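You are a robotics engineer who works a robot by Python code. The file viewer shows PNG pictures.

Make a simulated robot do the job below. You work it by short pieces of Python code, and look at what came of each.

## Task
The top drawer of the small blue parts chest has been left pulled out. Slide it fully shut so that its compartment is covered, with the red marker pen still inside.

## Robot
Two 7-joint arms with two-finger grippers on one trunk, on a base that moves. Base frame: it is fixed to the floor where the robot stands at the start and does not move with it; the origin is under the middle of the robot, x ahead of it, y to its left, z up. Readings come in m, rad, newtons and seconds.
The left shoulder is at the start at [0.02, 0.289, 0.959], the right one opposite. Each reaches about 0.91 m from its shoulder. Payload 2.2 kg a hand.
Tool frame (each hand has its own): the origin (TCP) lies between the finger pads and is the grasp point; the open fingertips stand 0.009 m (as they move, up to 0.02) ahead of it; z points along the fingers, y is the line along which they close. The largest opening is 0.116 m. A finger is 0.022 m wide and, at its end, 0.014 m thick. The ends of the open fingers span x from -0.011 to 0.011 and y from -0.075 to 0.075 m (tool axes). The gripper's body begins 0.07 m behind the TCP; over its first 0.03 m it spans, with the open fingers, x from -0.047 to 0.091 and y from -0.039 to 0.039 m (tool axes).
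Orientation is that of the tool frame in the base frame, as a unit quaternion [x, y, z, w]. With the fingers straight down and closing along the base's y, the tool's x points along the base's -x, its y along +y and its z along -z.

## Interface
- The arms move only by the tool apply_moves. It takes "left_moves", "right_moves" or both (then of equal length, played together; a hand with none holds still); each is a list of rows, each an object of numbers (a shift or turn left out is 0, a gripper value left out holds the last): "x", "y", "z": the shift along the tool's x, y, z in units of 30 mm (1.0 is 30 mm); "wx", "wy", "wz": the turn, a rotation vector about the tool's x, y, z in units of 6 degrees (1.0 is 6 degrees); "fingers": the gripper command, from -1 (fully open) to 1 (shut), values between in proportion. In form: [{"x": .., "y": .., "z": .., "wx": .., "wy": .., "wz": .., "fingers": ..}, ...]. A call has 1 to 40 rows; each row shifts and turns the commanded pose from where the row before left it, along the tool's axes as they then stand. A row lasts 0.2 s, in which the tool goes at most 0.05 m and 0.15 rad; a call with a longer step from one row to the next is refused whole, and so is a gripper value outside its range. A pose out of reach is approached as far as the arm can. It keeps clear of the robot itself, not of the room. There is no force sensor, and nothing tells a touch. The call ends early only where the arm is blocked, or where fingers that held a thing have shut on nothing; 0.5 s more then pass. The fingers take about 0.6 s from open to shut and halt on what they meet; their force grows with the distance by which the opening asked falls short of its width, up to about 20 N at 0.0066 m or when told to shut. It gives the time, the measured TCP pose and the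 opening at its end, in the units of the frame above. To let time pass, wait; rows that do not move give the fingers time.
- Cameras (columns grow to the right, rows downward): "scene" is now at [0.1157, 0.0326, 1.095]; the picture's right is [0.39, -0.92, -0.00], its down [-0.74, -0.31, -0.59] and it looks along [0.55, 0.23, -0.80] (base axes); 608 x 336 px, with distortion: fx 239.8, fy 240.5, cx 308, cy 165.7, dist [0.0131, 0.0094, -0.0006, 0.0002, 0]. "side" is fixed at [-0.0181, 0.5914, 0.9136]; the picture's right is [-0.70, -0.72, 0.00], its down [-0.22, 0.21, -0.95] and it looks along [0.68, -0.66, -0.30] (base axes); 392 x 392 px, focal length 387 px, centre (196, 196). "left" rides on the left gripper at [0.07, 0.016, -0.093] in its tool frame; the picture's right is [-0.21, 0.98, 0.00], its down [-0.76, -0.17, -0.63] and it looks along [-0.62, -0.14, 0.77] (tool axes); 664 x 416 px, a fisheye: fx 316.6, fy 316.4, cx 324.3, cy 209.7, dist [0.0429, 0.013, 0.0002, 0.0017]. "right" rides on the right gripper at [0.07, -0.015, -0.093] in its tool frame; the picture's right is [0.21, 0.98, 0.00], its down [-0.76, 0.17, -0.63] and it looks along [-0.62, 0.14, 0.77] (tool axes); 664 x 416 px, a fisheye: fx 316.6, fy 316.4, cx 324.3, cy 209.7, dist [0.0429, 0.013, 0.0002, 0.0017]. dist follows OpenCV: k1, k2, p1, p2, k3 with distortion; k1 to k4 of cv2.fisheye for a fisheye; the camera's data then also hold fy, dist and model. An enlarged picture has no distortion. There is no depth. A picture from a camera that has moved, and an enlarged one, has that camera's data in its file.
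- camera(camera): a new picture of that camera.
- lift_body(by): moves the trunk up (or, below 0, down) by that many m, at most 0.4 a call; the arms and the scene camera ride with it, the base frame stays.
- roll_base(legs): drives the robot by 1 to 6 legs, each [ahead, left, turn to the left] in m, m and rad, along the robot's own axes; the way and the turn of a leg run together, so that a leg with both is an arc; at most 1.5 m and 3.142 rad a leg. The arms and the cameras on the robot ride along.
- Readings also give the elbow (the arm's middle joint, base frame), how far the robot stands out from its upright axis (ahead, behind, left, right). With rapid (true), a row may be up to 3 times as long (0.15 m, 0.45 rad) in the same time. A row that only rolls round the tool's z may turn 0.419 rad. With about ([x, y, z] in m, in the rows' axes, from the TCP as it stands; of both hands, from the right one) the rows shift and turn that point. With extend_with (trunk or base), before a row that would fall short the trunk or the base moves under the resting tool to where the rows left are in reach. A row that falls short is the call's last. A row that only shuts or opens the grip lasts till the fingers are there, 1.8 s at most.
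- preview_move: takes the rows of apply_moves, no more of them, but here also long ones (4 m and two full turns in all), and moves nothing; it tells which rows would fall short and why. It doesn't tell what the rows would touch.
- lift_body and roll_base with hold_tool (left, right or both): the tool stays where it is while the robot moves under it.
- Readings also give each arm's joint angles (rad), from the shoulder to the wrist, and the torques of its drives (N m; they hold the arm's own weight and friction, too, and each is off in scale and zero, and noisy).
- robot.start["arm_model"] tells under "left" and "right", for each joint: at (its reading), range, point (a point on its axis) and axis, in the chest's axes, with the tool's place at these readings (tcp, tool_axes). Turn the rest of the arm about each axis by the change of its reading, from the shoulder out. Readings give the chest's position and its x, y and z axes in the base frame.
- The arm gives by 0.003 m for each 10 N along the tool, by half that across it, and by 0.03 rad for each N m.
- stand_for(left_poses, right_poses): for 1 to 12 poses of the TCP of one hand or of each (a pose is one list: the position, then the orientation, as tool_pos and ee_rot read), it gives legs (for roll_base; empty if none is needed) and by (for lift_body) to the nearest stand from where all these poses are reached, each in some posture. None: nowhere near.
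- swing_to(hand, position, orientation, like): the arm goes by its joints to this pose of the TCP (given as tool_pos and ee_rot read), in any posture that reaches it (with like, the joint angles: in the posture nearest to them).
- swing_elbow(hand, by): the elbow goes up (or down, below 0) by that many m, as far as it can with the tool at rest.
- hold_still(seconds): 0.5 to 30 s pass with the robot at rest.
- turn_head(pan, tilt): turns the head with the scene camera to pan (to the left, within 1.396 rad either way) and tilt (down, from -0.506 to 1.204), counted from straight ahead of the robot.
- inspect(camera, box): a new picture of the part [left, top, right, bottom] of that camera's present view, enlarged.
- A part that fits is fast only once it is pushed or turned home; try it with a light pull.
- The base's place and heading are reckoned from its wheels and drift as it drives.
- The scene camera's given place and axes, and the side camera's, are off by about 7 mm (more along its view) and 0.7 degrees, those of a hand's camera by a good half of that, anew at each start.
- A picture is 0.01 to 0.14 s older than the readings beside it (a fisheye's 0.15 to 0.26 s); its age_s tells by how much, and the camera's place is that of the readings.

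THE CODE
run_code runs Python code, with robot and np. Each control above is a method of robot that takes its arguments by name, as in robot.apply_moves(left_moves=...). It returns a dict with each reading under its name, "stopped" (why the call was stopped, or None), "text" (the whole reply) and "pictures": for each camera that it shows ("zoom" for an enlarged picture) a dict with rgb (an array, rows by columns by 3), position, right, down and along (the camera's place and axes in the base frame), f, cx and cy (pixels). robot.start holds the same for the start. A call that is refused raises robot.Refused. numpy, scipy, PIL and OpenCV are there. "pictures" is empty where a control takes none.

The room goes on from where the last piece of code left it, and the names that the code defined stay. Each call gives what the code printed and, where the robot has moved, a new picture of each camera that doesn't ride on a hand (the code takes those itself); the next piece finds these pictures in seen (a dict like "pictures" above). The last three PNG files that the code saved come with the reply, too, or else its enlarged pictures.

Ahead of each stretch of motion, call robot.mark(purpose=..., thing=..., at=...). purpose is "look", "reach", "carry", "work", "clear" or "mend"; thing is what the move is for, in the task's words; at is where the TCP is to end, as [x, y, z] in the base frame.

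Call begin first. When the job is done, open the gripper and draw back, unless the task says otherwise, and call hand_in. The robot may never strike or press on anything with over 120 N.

Request:
begin()

```text
The code runs in /workdir/runs/start0.
t: 0.0
left_tool_pos: [0.5399, 0.3712, 0.8005]
left_ee_rot: [0.0, 1.0, -0.001, 0.0]
left_gripper_width: 0.1141
left_joint angles: [2.459, 0.11, -0.11, 1.634, -0.023, -0.813, -0.14]
left_joint torques: [21.65, -1.74, 0.73, -6.54, 0.03, 0.23, -0.27]
left_elbow: [0.2742, 0.3316, 1.2184]
right_tool_pos: [0.5369, -0.0998, 0.7608]
right_ee_rot: [0.001, 1.0, 0.0, -0.001]
right_gripper_width: 0.1147
right_joint angles: [2.358, -0.241, 0.257, 1.545, -0.024, -0.782, 0.367]
right_joint torques: [29.19, 4.52, -0.26, -7.56, 0.05, -0.05, -0.06]
right_elbow: [0.2906, -0.1926, 1.187]
trunk travel left (down, up): [-0.102, 0.388]
robot x, y, heading: [-0.0017, 0.004, 0.002]
stands out: [0.593, 0.308, 0.447, 0.356]
chest position: [0.0043, 0.0015, 0.9571]
chest axes: [[1.0, 0.0, -0.0046], [0.0, 1.0, -0.0016], [0.0046, 0.0016, 1.0]]
head pan, tilt: [0.401, 0.93]
at 0 s; pictures: scene, side
```

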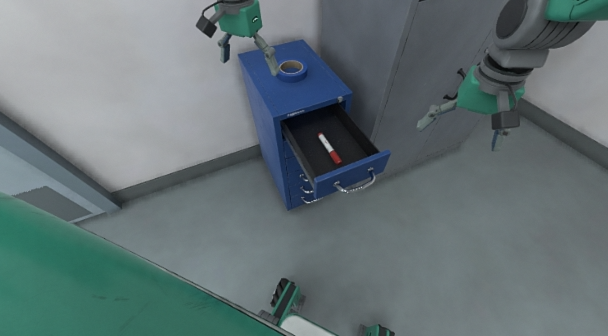

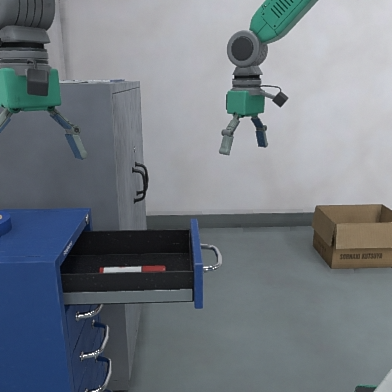

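```python
from PIL import Image
import cv2
print(robot.start.keys())
P=robot.start['pictures']
for k,v in P.items():
    print(k,{a:b for a,b in v.items() if a!='rgb'})
z1=robot.inspect(camera='scene',box=[230,30,410,220])['pictures']['zoom']
z2=robot.inspect(camera='side',box=[30,180,242,392])['pictures']['zoom']
for z in (z1,z2): print({a:b for a,b in z.items() if a!='rgb'}, z['rgb'].shape)
Image.fromarray(z1['rgb']).save('z1.png');Image.fromarray(z2['rgb']).save('z2.png')
print(robot.start['arm_model'])
```

```text
dict_keys(['stopped', 'text', 't', 'left_tool_pos', 'left_ee_rot', 'left_gripper_width', 'left_joint angles', 'left_joint torques', 'left_elbow', 'right_tool_pos', 'right_ee_rot', 'right_gripper_width', 'right_joint angles', 'right_joint torques', 'right_elbow', 'trunk travel left (down, up)', 'robot x, y, heading', 'stands out', 'chest position', 'chest axes', 'head pan, tilt', 'pictures', 'arm_model'])
scene {'position': array([0.1157, 0.0326, 1.095 ]), 'right': array([ 3.914e-01, -9.202e-01, -3.000e-04]), 'down': array([-0.7404, -0.3148, -0.5939]), 'along': array([ 0.5464,  0.2327, -0.8046]), 'f': 239.8, 'cx': 308.0, 'cy': 165.7, 'fy': 240.5, 'dist': array([ 0.0131,  0.0094, -0.0006,  0.0002,  0.    ]), 'model': 'radial', 'age_s': 0.035}
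right {'position': array([ 0.4662, -0.1143,  0.8554]), 'right': array([-0.2149,  0.9766, -0.001 ]), 'down': array([0.7572, 0.1673, 0.6313]), 'along': array([ 0.6167,  0.1349, -0.7755]), 'f': 316.6, 'cx': 324.3, 'cy': 209.7, 'fy': 316.4, 'dist': array([0.0429, 0.013 , 0.0002, 0.0017]), 'model': 'fisheye', 'age_s': 0.232}
left {'position': array([0.47  , 0.3871, 0.894 ]), 'right': array([ 0.2163,  0.9763, -0.0022]), 'down': array([ 0.757 , -0.1663,  0.632 ]), 'along': array([ 0.6166, -0.1383, -0.775 ]), 'f': 316.6, 'cx': 324.3, 'cy': 209.7, 'fy': 316.4, 'dist': array([0.0429, 0.013 , 0.0002, 0.0017]), 'model': 'fisheye', 'age_s': 0.208}
side {'position': array([-0.0181,  0.5914,  0.9136]), 'right': array([-0.6963, -0.7177,  0.    ]), 'down': array([-0.2152,  0.2088, -0.954 ]), 'along': array([ 0.6847, -0.6643, -0.2998]), 'f': 386.8, 'cx': 196.0, 'cy': 196.0, 'age_s': 0.068}
{'position': array([0.1157, 0.0326, 1.095 ]), 'right': array([ 3.914e-01, -9.202e-01, -3.000e-04]), 'down': array([-0.7404, -0.3148, -0.5939]), 'along': array([ 0.5464,  0.2327, -0.8046]), 'f': 423.2, 'cx': 282.9, 'cy': 237.2, 'age_s': 0.035} (333, 608, 3)
{'position': array([-0.0181,  0.5914,  0.9136]), 'right': array([-0.6963, -0.7177,  0.    ]), 'down': array([-0.2152,  0.2088, -0.954 ]), 'along': array([ 0.6847, -0.6643, -0.2998]), 'f': 715.1, 'cx': 306.9, 'cy': 29.6, 'age_s': 0.068} (392, 392, 3)
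{'left': {'at': [2.4583, 0.11083, -0.11013, 1.63433, -0.02217, -0.81297, -0.14015], 'range': [[-1.15192, 2.96706], [-0.40143, 2.56563], [-2.56563, 2.56563], [0.03491, 2.51327], [-2.86234, 2.86234], [-2.00713, 2.00713], [-3.00197, 3.00197]], 'point': [[0.0156, 0.2141, 0.0015], [0.0156, 0.287, 0.0016], [0.0838, 0.299, 0.0861], [0.2667, 0.3303, 0.2634], [0.3656, 0.345, 0.2131], [0.5312, 0.3685, 0.0574], [0.5317, 0.3687, 0.0024]], 'axis': [[0.0, -1.0, -0.0016], [-0.7784, -0.001, 0.6278], [-0.624, -0.1093, -0.7738], [-0.1545, 0.9879, -0.0149], [-0.7248, -0.1031, 0.6812], [0.1397, -0.9902, -0.0013], [-0.0082, -0.0024, 1.0]], 'slides': [False, False, False, False, False, False, False], 'tcp': [0.5329, 0.369, -0.1502], 'tool_axes': [[-1.0, 0.0001, -0.0082], [0.0001, 1.0, 0.0024], [0.0082, 0.0024, -1.0]]}, 'right': {'at': [2.35881, -0.24033, 0.25726, 1.54427, -0.02426, -0.78261, 0.36652], 'range': [[-1.15192, 2.96706], [-0.40143, 2.56563], [-2.56563, 2.56563], [0.03491, 2.51327], [-2.86234, 2.86234], [-2.00713, 2.00713], [-3.00197, 3.00197]], 'point': [[0.0156, -0.2172, 0.0008], [0.0156, -0.2901, 0.0006], [0.0901, -0.2643, 0.0762], [0.284, -0.1962, 0.23], [0.3762, -0.1616, 0.1766], [0.5279, -0.1035, 0.016], [0.5284, -0.1034, -0.039]], 'axis': [[0.0, -1.0, -0.0016], [0.7121, 0.0011, -0.7021], [0.6819, 0.2368, 0.6921], [-0.3427, 0.9393, 0.0162], [0.664, 0.2544, -0.7031], [0.3588, -0.9334, 0.001], [0.0083, 0.0021, -1.0]], 'slides': [False, False, False, False, False, False, False], 'tcp': [0.5297, -0.1031, -0.1916], 'tool_axes': [[-1.0, -0.0003, -0.0083], [-0.0003, 1.0, 0.0021], [0.0083, 0.0021, -1.0]]}}
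at 0 s; pictures: z1.png, z2.png
```

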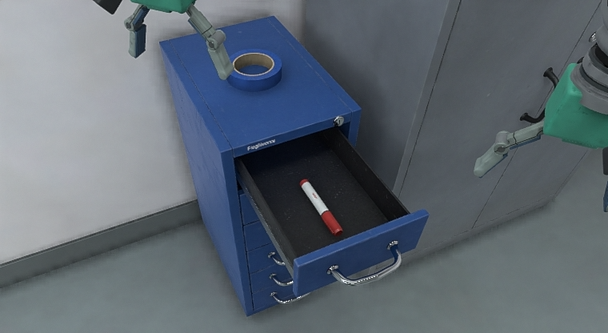

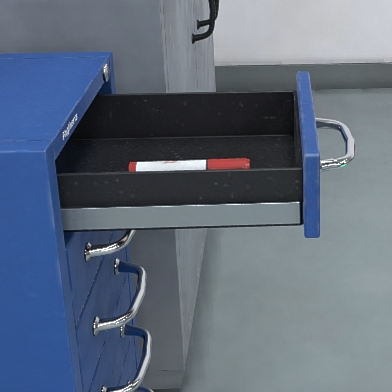

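```python
def save(p,name,s=1):
    im=Image.fromarray(p['rgb'])
    if s!=1: im=im.resize((int(im.width*s),int(im.height*s)),Image.LANCZOS)
    im.save(name)
za=robot.inspect(camera='scene',box=[260,85,400,205])['pictures']['zoom']
zb=robot.inspect(camera='side',box=[140,205,250,315])['pictures']['zoom']
save(za,'za.png',2);save(zb,'zb.png',2)
im=np.vstack([P['left']['rgb'],P['right']['rgb']]);Image.fromarray(im).save('hands.png')
for z in (za,zb): print({a:b for a,b in z.items() if a!='rgb'}, z['rgb'].shape)
```

```text
{'position': array([0.1157, 0.0326, 1.095 ]), 'right': array([ 3.914e-01, -9.202e-01, -3.000e-04]), 'down': array([-0.7404, -0.3148, -0.5939]), 'along': array([ 0.5464,  0.2327, -0.8046]), 'f': 668.3, 'cx': 242.9, 'cy': 223.6, 'age_s': 0.035} (333, 608, 3)
{'position': array([-0.0181,  0.5914,  0.9136]), 'right': array([-0.6963, -0.7177,  0.    ]), 'down': array([-0.2152,  0.2088, -0.954 ]), 'along': array([ 0.6847, -0.6643, -0.2998]), 'f': 1378.3, 'cx': 199.6, 'cy': -32.1, 'age_s': 0.068} (392, 392, 3)
at 0 s; pictures: za.png, zb.png, hands.png
```

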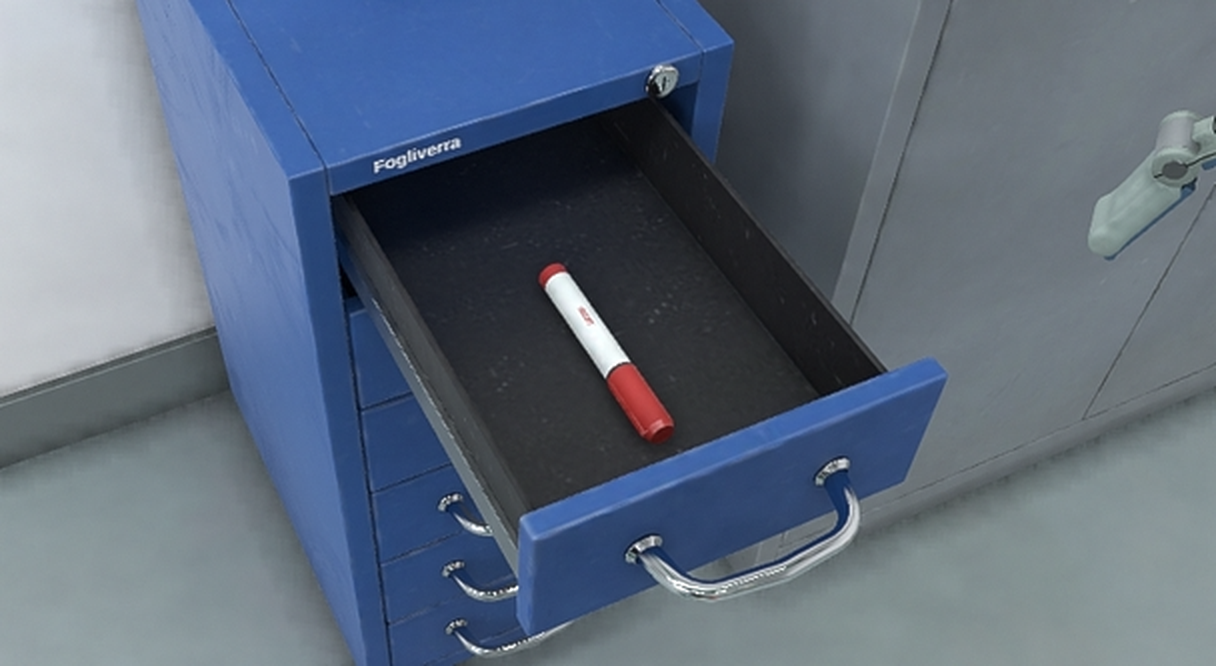

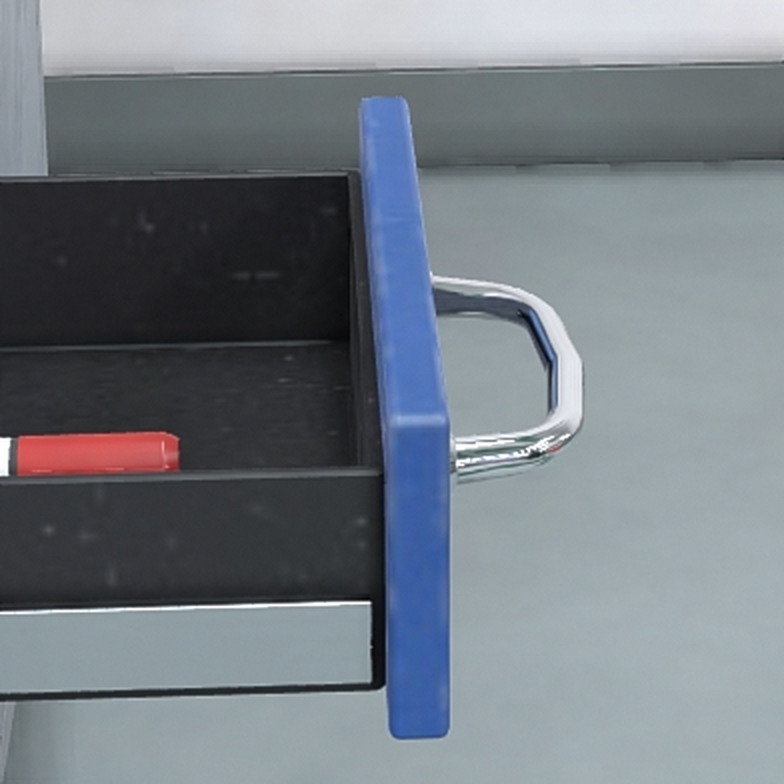

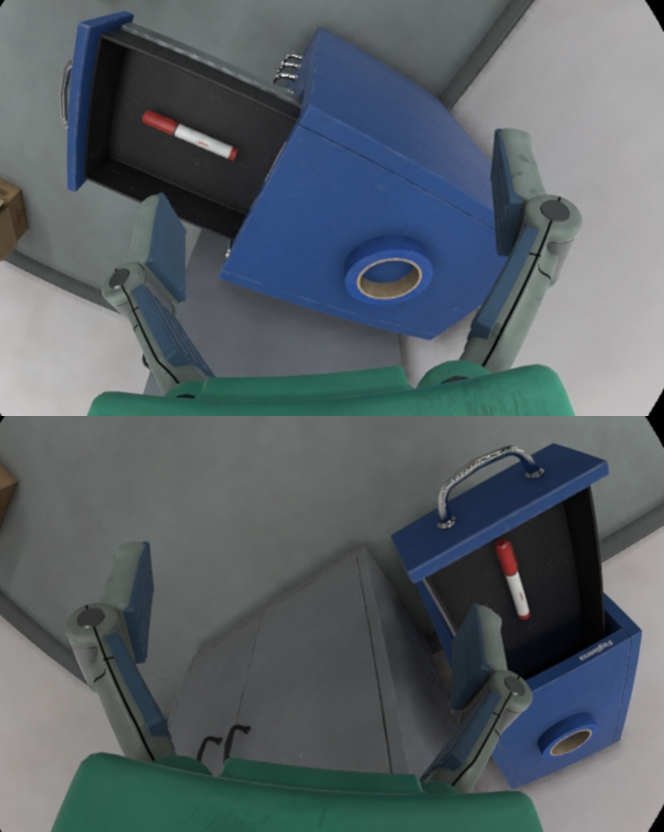

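```python
zl=robot.inspect(camera='left',box=[40,0,360,300])['pictures']['zoom']
zr=robot.inspect(camera='right',box=[370,10,660,300])['pictures']['zoom']
zs=robot.inspect(camera='side',box=[50,190,240,330])['pictures']['zoom']
save(zl,'zl.png',2);save(zr,'zr.png',2);save(zs,'zs.png',3)
for z in (zl,zr,zs): print({a:b for a,b in z.items() if a!='rgb'}, z['rgb'].shape)
```

```text
{'position': array([0.47  , 0.3871, 0.894 ]), 'right': array([ 0.2163,  0.9763, -0.0022]), 'down': array([ 0.757 , -0.1663,  0.632 ]), 'along': array([ 0.6166, -0.1383, -0.775 ]), 'f': 435.7, 'cx': 607.4, 'cy': 472.6, 'age_s': 0.208} (664, 664, 3)
{'position': array([ 0.4662, -0.1143,  0.8554]), 'right': array([-0.2149,  0.9766, -0.001 ]), 'down': array([0.7572, 0.1673, 0.6313]), 'along': array([ 0.6167,  0.1349, -0.7755]), 'f': 257.4, 'cx': 112.0, 'cy': 551.7, 'age_s': 0.232} (664, 664, 3)
{'position': array([-0.0181,  0.5914,  0.9136]), 'right': array([-0.6963, -0.7177,  0.    ]), 'down': array([-0.2152,  0.2088, -0.954 ]), 'along': array([ 0.6847, -0.6643, -0.2998]), 'f': 797.9, 'cx': 301.2, 'cy': 64.0, 'age_s': 0.068} (392, 392, 3)
at 0 s; pictures: zl.png, zr.png, zs.png
```

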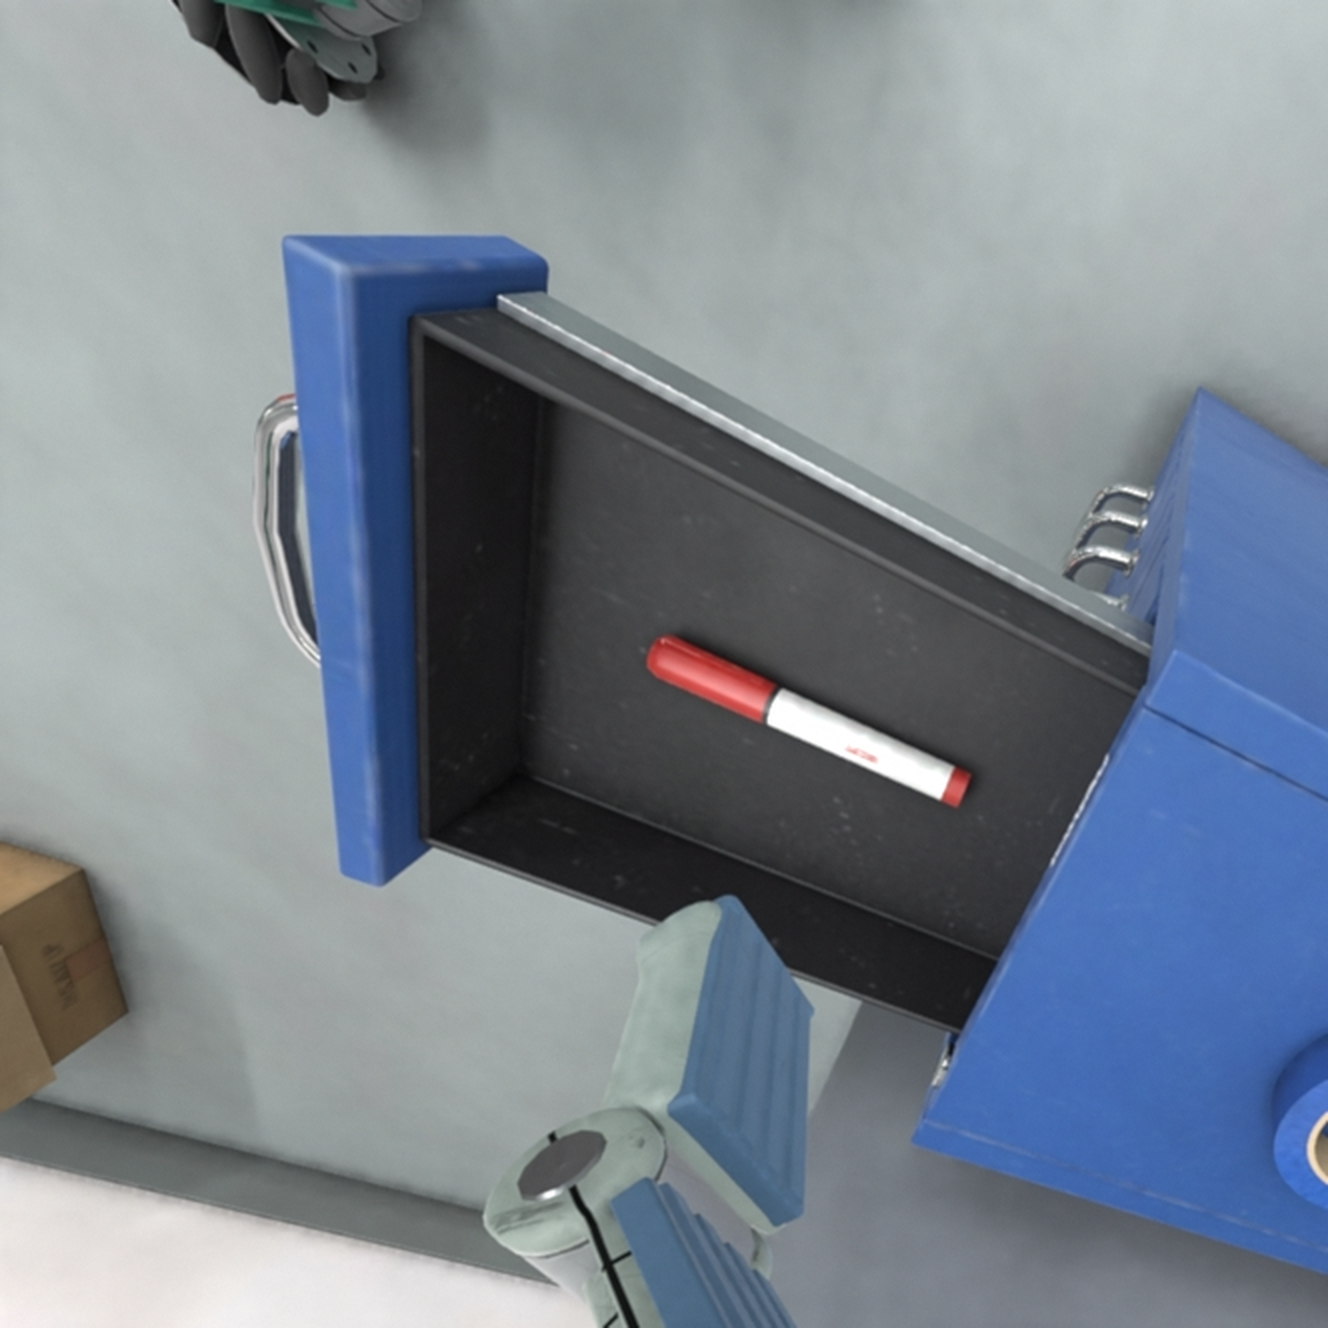

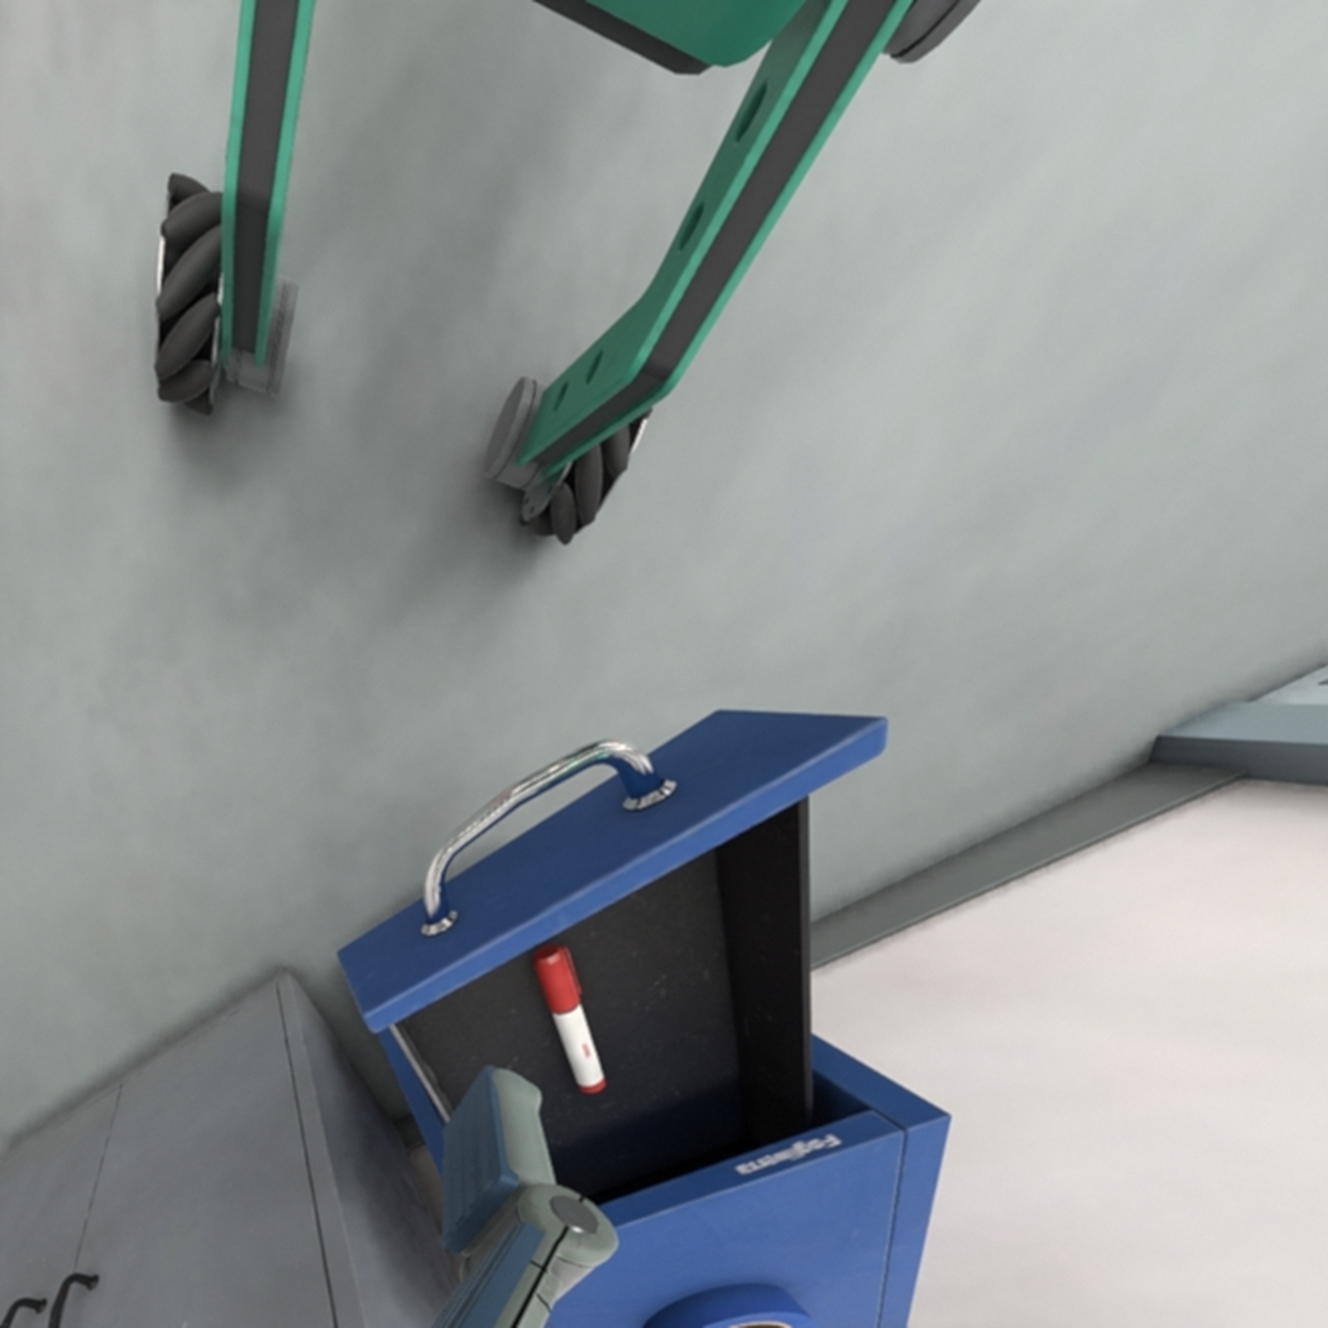

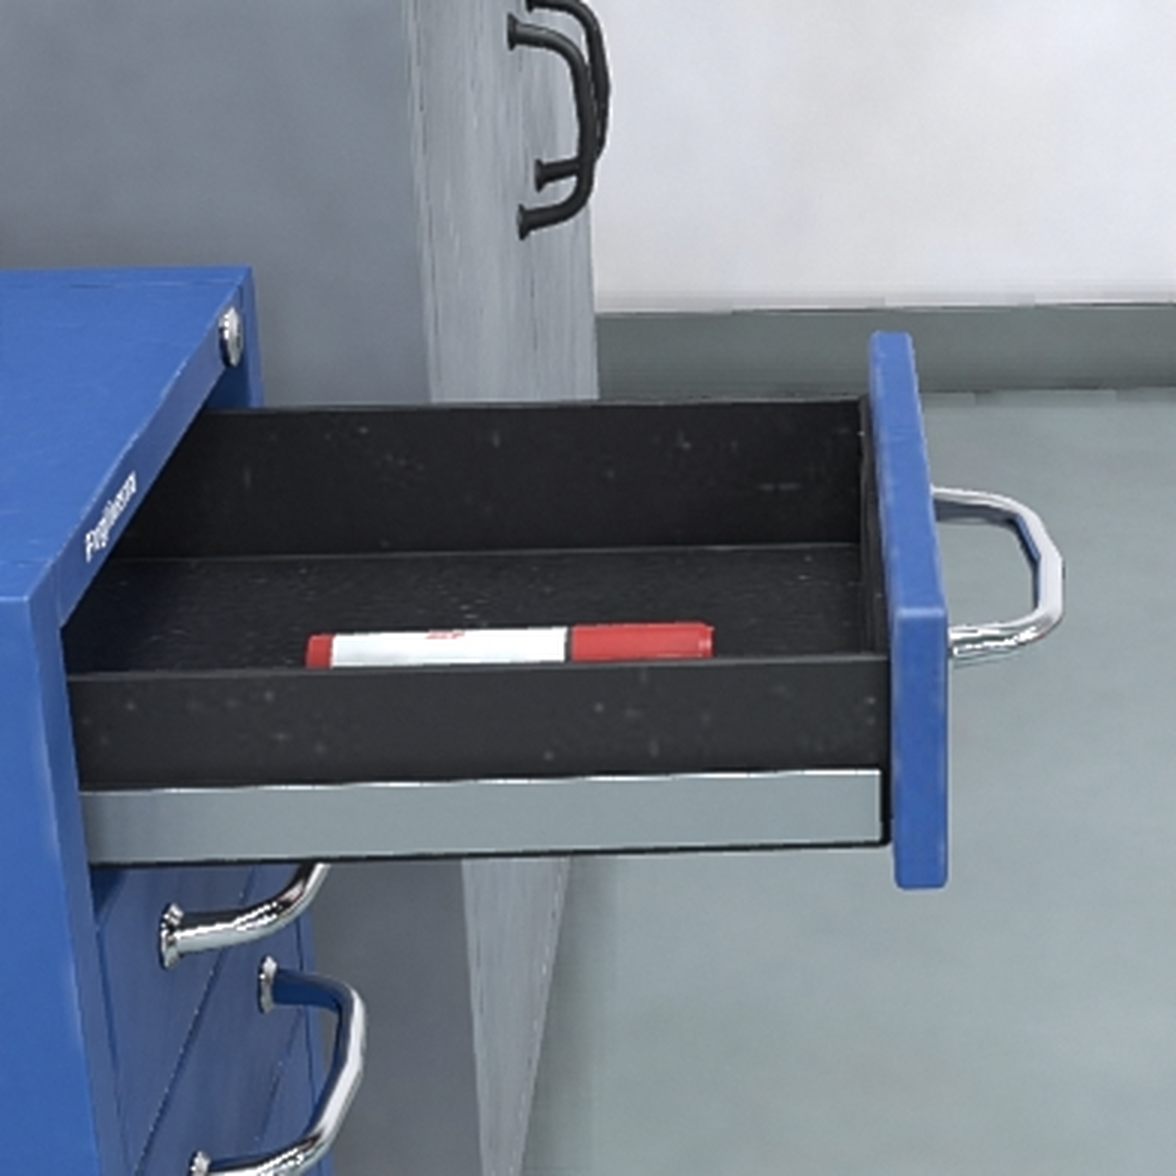

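```python
np.set_printoptions(precision=4,suppress=True)
def ray(p,u,v,s=1):
    u=(u+0.5)/s-0.5;v=(v+0.5)/s-0.5
    d=p['along']+p['right']*(u-p['cx'])/p['f']+p['down']*(v-p['cy'])/p['f']
    return p['position'],d/np.linalg.norm(d)
def tri(rs):
    A=np.zeros((3,3));b=np.zeros(3)
    for o,d in rs:
        M=np.eye(3)-np.outer(d,d);A+=M;b+=M@o
    x=np.linalg.solve(A,b)
    return x,[round(float(np.linalg.norm(np.cross(x-o,d))),4) for o,d in rs]
A=lambda u,v:ray(za,u,v,2);L=lambda u,v:ray(zl,u,v,2);R_=lambda u,v:ray(zr,u,v,2);S=lambda u,v:ray(zs,u,v,3)
obs={
'front_top_L':[A(533,533),L(284,239),R_(886,719),S(946,609)],
'front_top_R':[A(947,374),L(341,875),R_(367,1020),S(910,334)],
'front_bot_L':[A(528,637),R_(720,710),S(946,886)],
'front_bot_R':[A(904,482),R_(338,953)],
'cab_top_L':[A(290,178),L(1176,650),R_(951,1116),S(28,598)],
'cab_top_R':[A(733,42),L(914,1142),S(250,266)],
'h_L':[A(644,549),R_(650,795)],
'h_R':[A(832,472),R_(439,923)],
'h_mid':[A(782,574),R_(510,800),S(1050,570),L(268,530)],
'pen_cap':[A(660,434),L(652,655),R_(550,950)],
'pen_end':[A(550,270),L(964,790),R_(594,1090)],
}
X={}
for k,v in obs.items():
    X[k],e=tri(v);print(k,X[k],e)
for a,b in [('front_top_L','front_top_R'),('cab_top_L','cab_top_R'),('h_L','h_R')]:
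    d=X[b]-X[a];print(a,b,d,np.linalg.norm(d),np.degrees(np.arctan2(d[1],d[0])))
d=(X['cab_top_L']+X['cab_top_R']-X['front_top_L']-X['front_top_R'])/2;print(d,np.linalg.norm(d[:2]),np.degrees(np.arctan2(d[1],d[0])))
```

```text
front_top_L [0.4195 0.145  0.5947] [0.0053, 0.0029, 0.0033, 0.0049]
front_top_R [ 0.5914 -0.007   0.5935] [0.0064, 0.0051, 0.0057, 0.0053]
front_bot_L [0.4197 0.1458 0.5013] [0.0066, 0.005, 0.0033]
front_bot_R [ 0.5885 -0.0091  0.5051] [0.0057, 0.0057]
cab_top_L [0.5694 0.3491 0.6138] [0.0113, 0.0023, 0.008, 0.0039]
cab_top_R [0.7882 0.1587 0.6059] [0.0071, 0.0051, 0.004]
h_L [0.4596 0.0992 0.5565] [0.0044, 0.0044]
h_R [0.542  0.0282 0.5527] [0.0047, 0.0047]
h_mid [0.4773 0.0356 0.5493] [0.0052, 0.0043, 0.0057, 0.0056]
pen_cap [0.5516 0.1199 0.5262] [0.0057, 0.0023, 0.0045]
pen_end [0.6444 0.2219 0.5249] [0.0087, 0.0027, 0.0076]
front_top_L front_top_R [ 0.1719 -0.152  -0.0012] 0.22951912921015638 -41.48831356296317
cab_top_L cab_top_R [ 0.2188 -0.1904 -0.0079] 0.29015532795833415 -41.029684028645285
h_L h_R [ 0.0824 -0.071  -0.0038] 0.10879345143856124 -40.76115570433965
[0.1733 0.1849 0.0157] 0.2534609239720076 46.85039431317641
at 0 s; pictures: none, as the robot has not moved
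```

```python
from scipy.optimize import least_squares
from scipy.spatial.transform import Rotation as Ro, Slerp
cams={'A':(za,2,1),'L':(zl,2,.6),'R':(zr,2,.6),'S':(zs,3,1)}
O={
'ftL':dict(A=(533,531),L=(283,237),R=(888,717),S=(948,608)),
'ftR':dict(A=(948,373),L=(341,876),R=(366,1020),S=(911,332)),
'fbL':dict(A=(528,638),R=(720,709),S=(947,887)),
'fbR':dict(A=(904,482),R=(337,953)),
'ctL':dict(A=(290,178),L=(1176,650),R=(951,1116),S=(28,598)),
'ctR':dict(A=(733,42),L=(914,1142),S=(250,266)),
'hL':dict(A=(644,549),R=(650,795)),
'hR':dict(A=(832,472),R=(439,923)),
'cbL':dict(L=(1200,388)),
}
def model(q):
    cx,cy,th,w,zt,zb_,trav,W,H,hw,hz=q
    n=np.array([np.cos(th),np.sin(th),0]);l=np.array([-n[1],n[0],0]);c=np.array([cx,cy,0]);Z=np.array([0,0,1.])
    return dict(ftL=c+l*w/2+Z*zt,ftR=c-l*w/2+Z*zt,fbL=c+l*w/2+Z*zb_,fbR=c-l*w/2+Z*zb_,ctL=c+n*trav+l*W/2+Z*H,ctR=c+n*trav-l*W/2+Z*H,hL=c+l*hw/2+Z*hz-n*.002,hR=c-l*hw/2+Z*hz-n*.002,cbL=c+n*trav+l*W/2)
def res(p):
    M=model(p[:11]);r=[]
    for i,(k,(z,s,sc)) in enumerate(cams.items()):
        e=p[11+6*i:17+6*i];Rr=Ro.from_rotvec(e[3:])
        r+=list(e[:3]/(.005*sc))+list(e[3:]/(.008*sc))
        for nme,o in O.items():
            if k in o:
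                o_,d=ray(z,*o[k],s);d=Rr.apply(d);v=M[nme]-o_-e[:3];v/=np.linalg.norm(v)
                r+=list((v-d)/.0015)
    return np.array(r)
sol=least_squares(res,np.r_[.505,.069,.85,.23,.594,.503,.253,.29,.61,.109,.553,np.zeros(24)])
q=sol.x[:11];print(q,np.degrees(q[2]),sol.cost);print(sol.x[11:].reshape(4,6))
print(np.sqrt(np.diag(np.linalg.inv(sol.jac.T@sol.jac)))[:11])
th=q[2];n=np.array([np.cos(th),np.sin(th),0]);l=np.array([-n[1],n[0],0]);Z=np.array([0,0,1.]);c=np.array([q[0],q[1],0])
def toolR(tilt,yaw=th):
    nn=np.array([np.cos(yaw),np.sin(yaw),0]);ll=np.array([-nn[1],nn[0],0])
    t=np.radians(tilt);z=nn*np.sin(t)-Z*np.cos(t);x=np.cross(ll,z)
    return Ro.from_matrix(np.c_[x,ll,z])
def rows_from(p0,R0,poses,f=None):
    rows=[];p=np.array(p0);Rr=R0
    for i,(p1,R1) in enumerate(poses):
        d=Rr.inv().apply(p1-p)/.03;w=np.degrees((Rr.inv()*R1).as_rotvec())/6
        r=dict(x=d[0],y=d[1],z=d[2],wx=w[0],wy=w[1],wz=w[2]);r={k:float(v) for k,v in r.items()}
        if f is not None:r['fingers']=float(f[i])
        rows.append(r);p=np.array(p1);Rr=R1
    return rows
st=robot.start
for hand in ('right','left'):
  for tilt in (35,50,62):
    Rt=toolR(tilt);pc=c+Z*.578-n*.022
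    poses=[(pc-n*.04,Rt)]+[(pc+n*s,Rt) for s in (.1,.15,.2,.23,.26)]
    rows=rows_from(st[hand+'_tool_pos'],Ro.from_quat(st[hand+'_ee_rot']),poses)
    print(hand,tilt,robot.preview_move(**{hand+'_moves':rows})['text'])
```

```text
[0.5055 0.0727 0.8462 0.2288 0.6001 0.5085 0.2498 0.2768 0.6219 0.1102
 0.5537] 48.483661656358386 18.754601738345208
[[-0.0093  0.0009  0.0077  0.0081 -0.0134  0.0092]
 [ 0.0024 -0.0023 -0.0018  0.0037  0.0023  0.0005]
 [ 0.0005  0.0028 -0.0015  0.0021  0.002  -0.0018]
 [ 0.0012 -0.0023  0.0016 -0.0037 -0.0056 -0.0001]]
[0.0022 0.0021 0.0031 0.0015 0.0026 0.0031 0.0014 0.0019 0.0026 0.001
 0.0029]
right 35 right hand would fall short: row 5, 6 (row 5: joint 2 at its end (1 is at the shoulder); short by 0.03 m and 0.0 rad; no clear posture reaches the last pose from here; it does with the base 0.141 m ahead and 0.141 to the left; with extend_with the robot looks for a place from which the rows are in reach)
right 50 right hand would fall short: row 6 (row 6: the arm is stretched; short by 0.032 m and 0.0 rad; no clear posture reaches the last pose from here; it does with the base 0.1 m ahead and 0.0 to the left; with extend_with the robot looks for a place from which the rows are in reach)
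right 62 right hand would fall short: row 5, 6 (row 5: the arm would meet the robot's body; short by 0.005 m and 0.0 rad; the last pose is in reach with the trunk moved by -0.1 m; with extend_with the robot looks for a place from which the rows are in reach)
left 35 every row is in reach
left 50 every row is in reach
left 62 every row is in reach
at 0 s; pictures: scene, side
```

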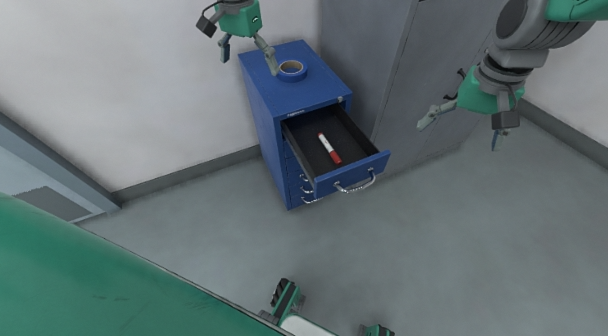

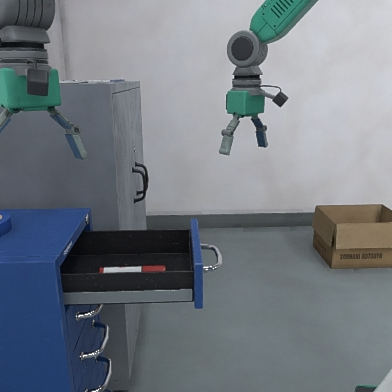

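```python
Rt=toolR(35);zt=Rt.apply([0,0,1])
p0=np.array(st['left_tool_pos']);R0=Ro.from_quat(st['left_ee_rot'])
tip_pre=c-n*.035+Z*.588
p1=tip_pre-zt*.02
B=[p0,p0+(p1-p0)*.33,p1+Z*.085-n*.01,p1]
N=16
sl=Slerp([0,1],Ro.concatenate([R0,Rt]))
uu=np.linspace(0,1,400);cur=np.array([(1-u)**3*B[0]+3*(1-u)**2*u*B[1]+3*(1-u)*u*u*B[2]+u**3*B[3] for u in uu])
sa=np.r_[0,np.cumsum(np.linalg.norm(np.diff(cur,axis=0),axis=1))]
v=np.minimum(1,np.minimum((np.arange(N)+1)/3,(N-np.arange(N))/5));ss=np.cumsum(v)/v.sum()
poses=[(np.array([np.interp(s*sa[-1],sa,cur[:,k]) for k in range(3)]),sl(min(1,s))) for s in ss]
rpts=np.array([[.445,-.114,.87],[.537,-.1,.86],[.537,-.03,.76]])
for p,Rr in poses:
    tip=p+Rr.apply([0,0,.02]);ax=np.array([p+Rr.apply([0,0,-d]) for d in np.linspace(0,.21,10)])
    print(p,'tip n,l,z',round((tip-c)@n,3),round((tip-c)@l,3),round(tip[2],3),'dist right',np.linalg.norm(ax[:,None]-rpts[None],axis=2).min(0))
fs=np.clip(np.linspace(-.7,2.3,N),-1,1)
rows=rows_from(p0,R0,poses,fs)
allp=poses+[(p1-Z*.01+n*s,Rt) for s in np.linspace(.03,.285,9)]
print(robot.preview_move(left_moves=rows_from(p0,R0,allp))['text'])
```

```text
[0.5381 0.3623 0.7954] tip n,l,z 0.239 0.167 0.775 dist right [0.4848 0.462  0.3939]
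[0.5345 0.3441 0.786 ] tip n,l,z 0.223 0.158 0.766 dist right [0.4643 0.4427 0.375 ]
[0.5288 0.3162 0.773 ] tip n,l,z 0.2 0.143 0.753 dist right [0.4319 0.4125 0.3465]
[0.523  0.2879 0.7611] tip n,l,z 0.176 0.129 0.741 dist right [0.3978 0.3812 0.3176]
[0.5172 0.2594 0.7496] tip n,l,z 0.151 0.114 0.73 dist right [0.3623 0.3492 0.2883]
[0.5112 0.2308 0.7384] tip n,l,z 0.127 0.099 0.719 dist right [0.3257 0.3172 0.2582]
[0.5053 0.2022 0.7272] tip n,l,z 0.102 0.085 0.708 dist right [0.2883 0.2853 0.2286]
[0.4995 0.1738 0.7157] tip n,l,z 0.078 0.07 0.697 dist right [0.2502 0.2543 0.1992]
[0.4937 0.1456 0.7035] tip n,l,z 0.054 0.056 0.685 dist right [0.2128 0.2249 0.1717]
[0.4881 0.1178 0.6903] tip n,l,z 0.031 0.042 0.672 dist right [0.1768 0.199  0.1462]
[0.4828 0.0909 0.6753] tip n,l,z 0.008 0.028 0.657 dist right [0.1439 0.1774 0.1257]
[0.478  0.0658 0.6573] tip n,l,z -0.013 0.015 0.64 dist right [0.1183 0.1637 0.1138]
[0.4752 0.0487 0.6394] tip n,l,z -0.027 0.006 0.622 dist right [0.1085 0.1606 0.1122]
[0.4741 0.04   0.6229] tip n,l,z -0.034 0.002 0.606 dist right [0.1112 0.1639 0.116 ]
[0.4743 0.0377 0.6106] tip n,l,z -0.035 0.0 0.594 dist right [0.1182 0.1687 0.1208]
[0.4747 0.0379 0.6044] tip n,l,z -0.035 -0.0 0.588 dist right [0.1228 0.1717 0.1228]
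every row is in reach
at 0 s; pictures: scene, side
```

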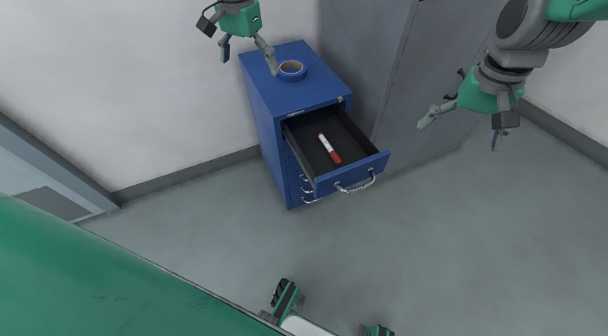

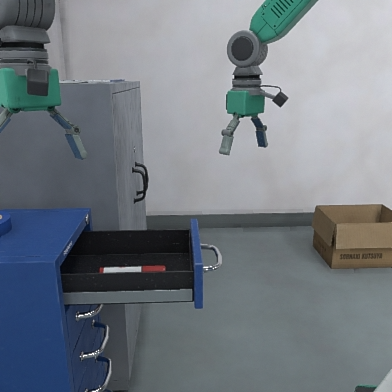

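```python
Rt=Ro.from_rotvec(-n*np.radians(15))*toolR(36);zt=Rt.apply([0,0,1])
assert (-zt)@l>0
tip_pre=c-n*.033+Z*.589
p1=tip_pre-zt*.02
B=[p0,p0+(p1-p0)*.33,p1+Z*.085-n*.01,p1]
sl=Slerp([0,1],Ro.concatenate([R0,Rt]))
cur=np.array([(1-u)**3*B[0]+3*(1-u)**2*u*B[1]+3*(1-u)*u*u*B[2]+u**3*B[3] for u in uu])
sa=np.r_[0,np.cumsum(np.linalg.norm(np.diff(cur,axis=0),axis=1))]
poses=[(np.array([np.interp(s*sa[-1],sa,cur[:,k]) for k in range(3)]),sl(min(1,s))) for s in ss]
dm=np.min([np.linalg.norm(np.array([p+Rr.apply([0,0,-d]) for d in np.linspace(0,.21,10)])[:,None]-rpts[None],axis=2).min(0) for p,Rr in poses],axis=0);print(dm)
allp=poses+[(p1-Z*.01+n*s,Rt) for s in np.linspace(.03,.285,9)]
pv=robot.preview_move(left_moves=rows_from(p0,R0,allp))['text'];print(pv)
if 'every row is in reach' in pv and dm.min()>.11:
    robot.mark(purpose='reach',thing='top drawer of the blue parts chest',at=p1.tolist())
    r=robot.apply_moves(left_moves=rows_from(p0,R0,poses,fs));print(r['text'])
    zb=robot.inspect(camera='side',box=[150,190,270,310])['pictures']['zoom'];save(zb,'a.png',2)
    hl=robot.camera(camera='left')['pictures']['left'];save(hl,'b.png',1.5)
```

```text
[0.1508 0.2035 0.1341]
every row is in reach
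t: 6.1
left_tool_pos: [0.471, 0.041, 0.6057]
left_ee_rot: [-0.424, 0.843, 0.013, 0.329]
left_gripper_width: 0.0
left_joint angles: [1.82, -0.178, 0.77, 1.77, -1.955, -1.234, 3.021]
left_joint torques: [20.99, 2.14, 5.77, -1.64, -0.29, -0.61, -0.24]
left_elbow: [0.3692, 0.2039, 1.0235]
right_tool_pos: [0.5374, -0.1011, 0.7613]
right_ee_rot: [0.001, 1.0, 0.0, -0.002]
right_gripper_width: 0.1147
right_joint angles: [2.36, -0.243, 0.258, 1.543, -0.024, -0.787, 0.368]
right_joint torques: [28.7, 4.41, -0.33, -7.63, 0.07, -0.06, -0.05]
right_elbow: [0.2904, -0.1973, 1.1862]
left joints allow a turn about the tool's z of: [2.269, -0.698]
trunk travel left (down, up): [-0.102, 0.388]
robot x, y, heading: [-0.0017, 0.004, 0.002]
stands out: [0.593, 0.309, 0.355, 0.358]
chest position: [0.0043, -0.0005, 0.9562]
chest axes: [[1.0, 0.0, -0.0045], [0.0, 1.0, 0.0002], [0.0045, -0.0002, 1.0]]
head pan, tilt: [0.401, 0.93]
at 6 s; pictures: scene, side, a.png, b.png
```

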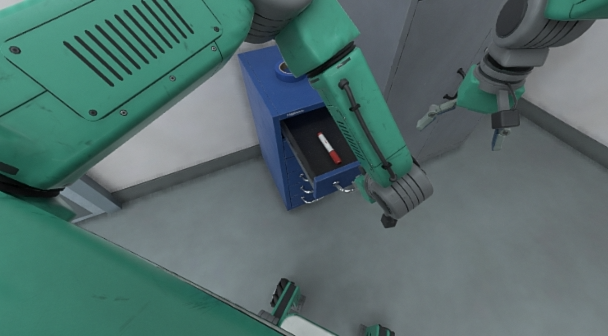

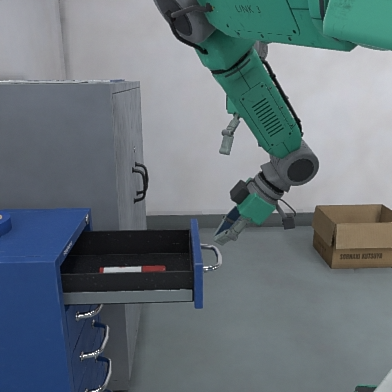

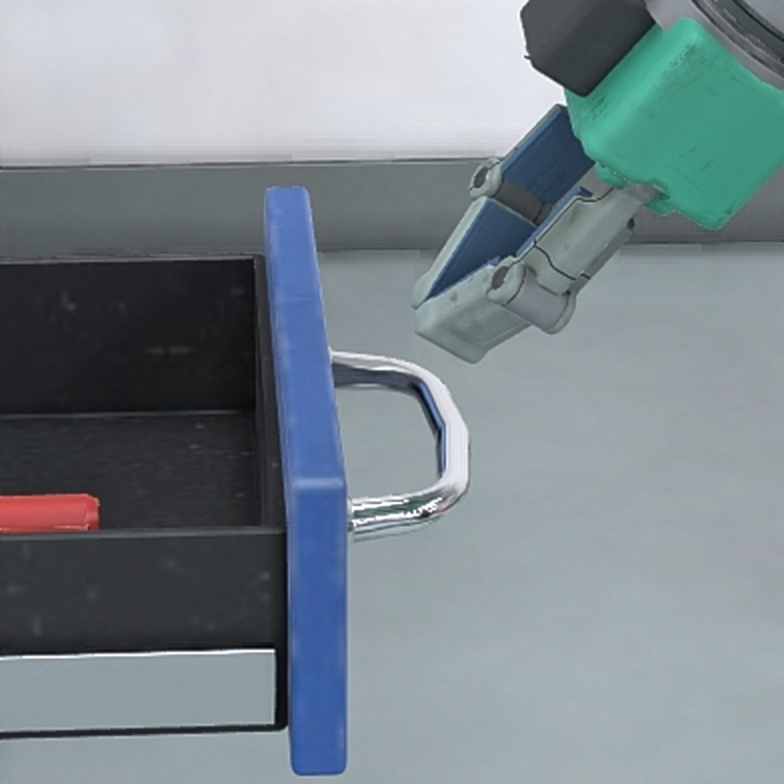

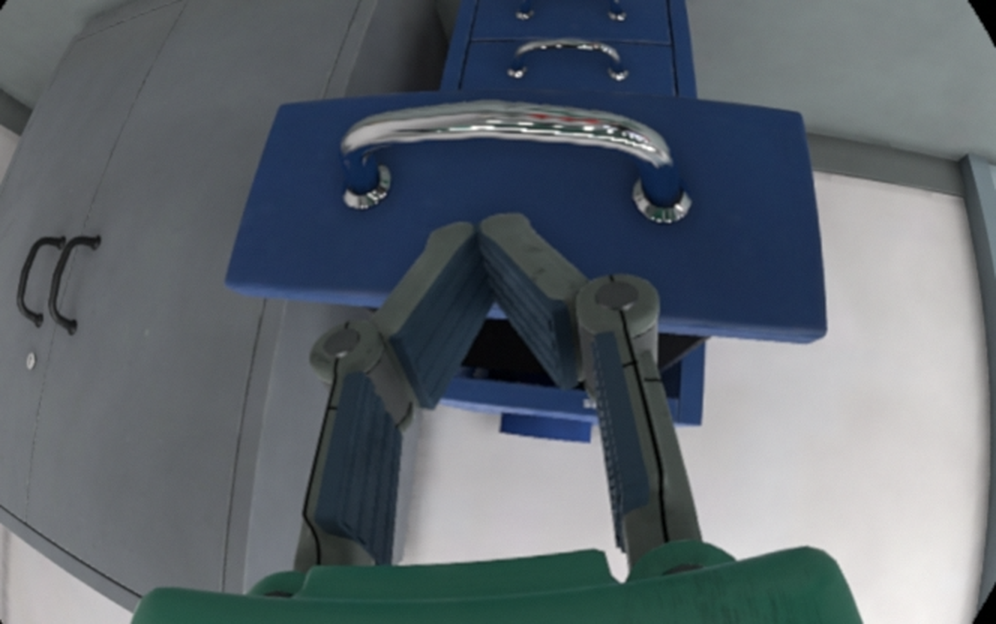

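```python
eS=sol.x[11+18:]
def side_pt(z,u,v,s,lat):
    o,d=ray(z,u,v,s);o=o+eS[:3];d=Ro.from_rotvec(eS[3:]).apply(d)
    t=(lat-(o-c)@l)/(d@l);x=o+t*d
    return np.array([(x-c)@n,x[2]])
print('tip fwd',side_pt(zb,414,308,2,-.002),'tip low',side_pt(zb,476,362,2,.012))
print('front top near',side_pt(zb,345,480,2,.1144),'far',side_pt(zb,308,188,2,-.1144))
print('handle mid',side_pt(zb,470,445,2,0))
print('knob',side_pt(zb,522,55,2,.02))
print('cab',side_pt(zs,28,598,3,.138),side_pt(zs,250,266,3,-.138), 'lower front',side_pt(zs,100,925,3,.1144))
pc=np.array(r['left_tool_pos']);print('tcp',(pc-c)@n,(pc-c)@l,pc[2],p1)
def proj_f(p,Xw):
    v=Xw-p['position'];x=np.array([v@p['right'],v@p['down'],v@p['along']]);rr=np.hypot(x[0],x[1]);t=np.arctan2(rr,x[2]);k=p['dist']
    td=t*(1+k[0]*t**2+k[1]*t**4+k[2]*t**6+k[3]*t**8);return np.array([p['cx']+p['f']*td*x[0]/rr,p['cy']+p['fy']*td*x[1]/rr])
for k,x in model(q).items(): print(k,proj_f(hl,x)*1.5)
```

```text
tip fwd [-0.0285  0.5999] tip low [-0.0469  0.5873]
front top near [0.0006 0.5997] far [-0.0005  0.599 ]
handle mid [-0.0469  0.5529]
knob [-0.0577  0.6901]
cab [0.2503 0.6215] [0.2498 0.6221] lower front [0.2491 0.5036]
tcp -0.04655674833963801 0.004838361055730322 0.6057 [0.4727 0.0419 0.6046]
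ftL [820.5493 344.1827]
ftR [235.0594 293.0832]
fbL [798.203 123.523]
fbR [289.2059 113.0917]
ctL [700.1772 425.9399]
ctR [387.5043 391.4153]
hL [663.444  202.9281]
hR [376.4077 190.6831]
cbL [676.2194 -55.0725]
at 6 s; pictures: none, as the robot has not moved
```

```python
steps=np.array([.006,.008,.008,.008,.010,.015,.02,.023,.023,.023,.023,.023,.023,.02,.016,.012,.008,.004]);S_=np.cumsum(steps);print(S_[-1])
dz=np.interp(S_,[0,.006,.014,.022],[0,.008,.016,.019])
poses=[(p1+n*s-Z*d,Rt) for s,d in zip(S_,dz)]
rows=rows_from(p1,Rt,poses)
pv=robot.preview_move(left_moves=rows)['text'];print(pv)
if 'every row is in reach' in pv:
    p2=poses[-1][0]
    robot.mark(purpose='work',thing='top drawer of the blue parts chest',at=(p2+n*.006).tolist())
    r=robot.apply_moves(left_moves=rows);print(r['text'])
    pc=np.array(r['left_tool_pos']);print('tcp',(pc-c)@n,(pc-c)@l,pc[2],'cmd',(p2-c)@n,(p2-c)@l,p2[2])
    zb=robot.inspect(camera='side',box=[40,195,160,315])['pictures']['zoom'];save(zb,'a.png',2.5)
    hl=robot.camera(camera='left')['pictures']['left'];save(hl,'b.png',1.5)
```

```text
0.27299999999999996
every row is in reach
t: 10.7
left_tool_pos: [0.654, 0.247, 0.5854]
left_ee_rot: [-0.422, 0.844, 0.012, 0.331]
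left_gripper_width: 0.0
left_joint angles: [1.759, 0.209, 0.59, 1.447, -2.082, -0.857, 2.571]
left_joint torques: [26.28, 0.11, 5.1, -3.57, -0.46, -0.33, -0.25]
left_elbow: [0.3794, 0.3477, 1.002]
right_tool_pos: [0.5359, -0.1001, 0.7606]
right_ee_rot: [0.001, 1.0, 0.0, -0.002]
right_gripper_width: 0.1147
right_joint angles: [2.358, -0.243, 0.257, 1.545, -0.024, -0.784, 0.368]
right_joint torques: [29.55, 4.28, -0.29, -7.58, 0.04, -0.07, -0.05]
right_elbow: [0.2899, -0.1924, 1.187]
left joints allow a turn about the tool's z of: [4.712, -1.222]
trunk travel left (down, up): [-0.102, 0.388]
robot x, y, heading: [-0.0017, 0.004, 0.002]
stands out: [0.675, 0.308, 0.426, 0.357]
chest position: [0.0036, 0.001, 0.9594]
chest axes: [[1.0, 0.0, -0.005], [0.0, 1.0, -0.001], [0.005, 0.001, 1.0]]
head pan, tilt: [0.401, 0.93]
tcp 0.22898774721430126 0.004357767750372803 0.5854 cmd 0.22824429495415052 0.004187780119116619 0.5856290081754704
at 11 s; pictures: scene, side, a.png, b.png
```

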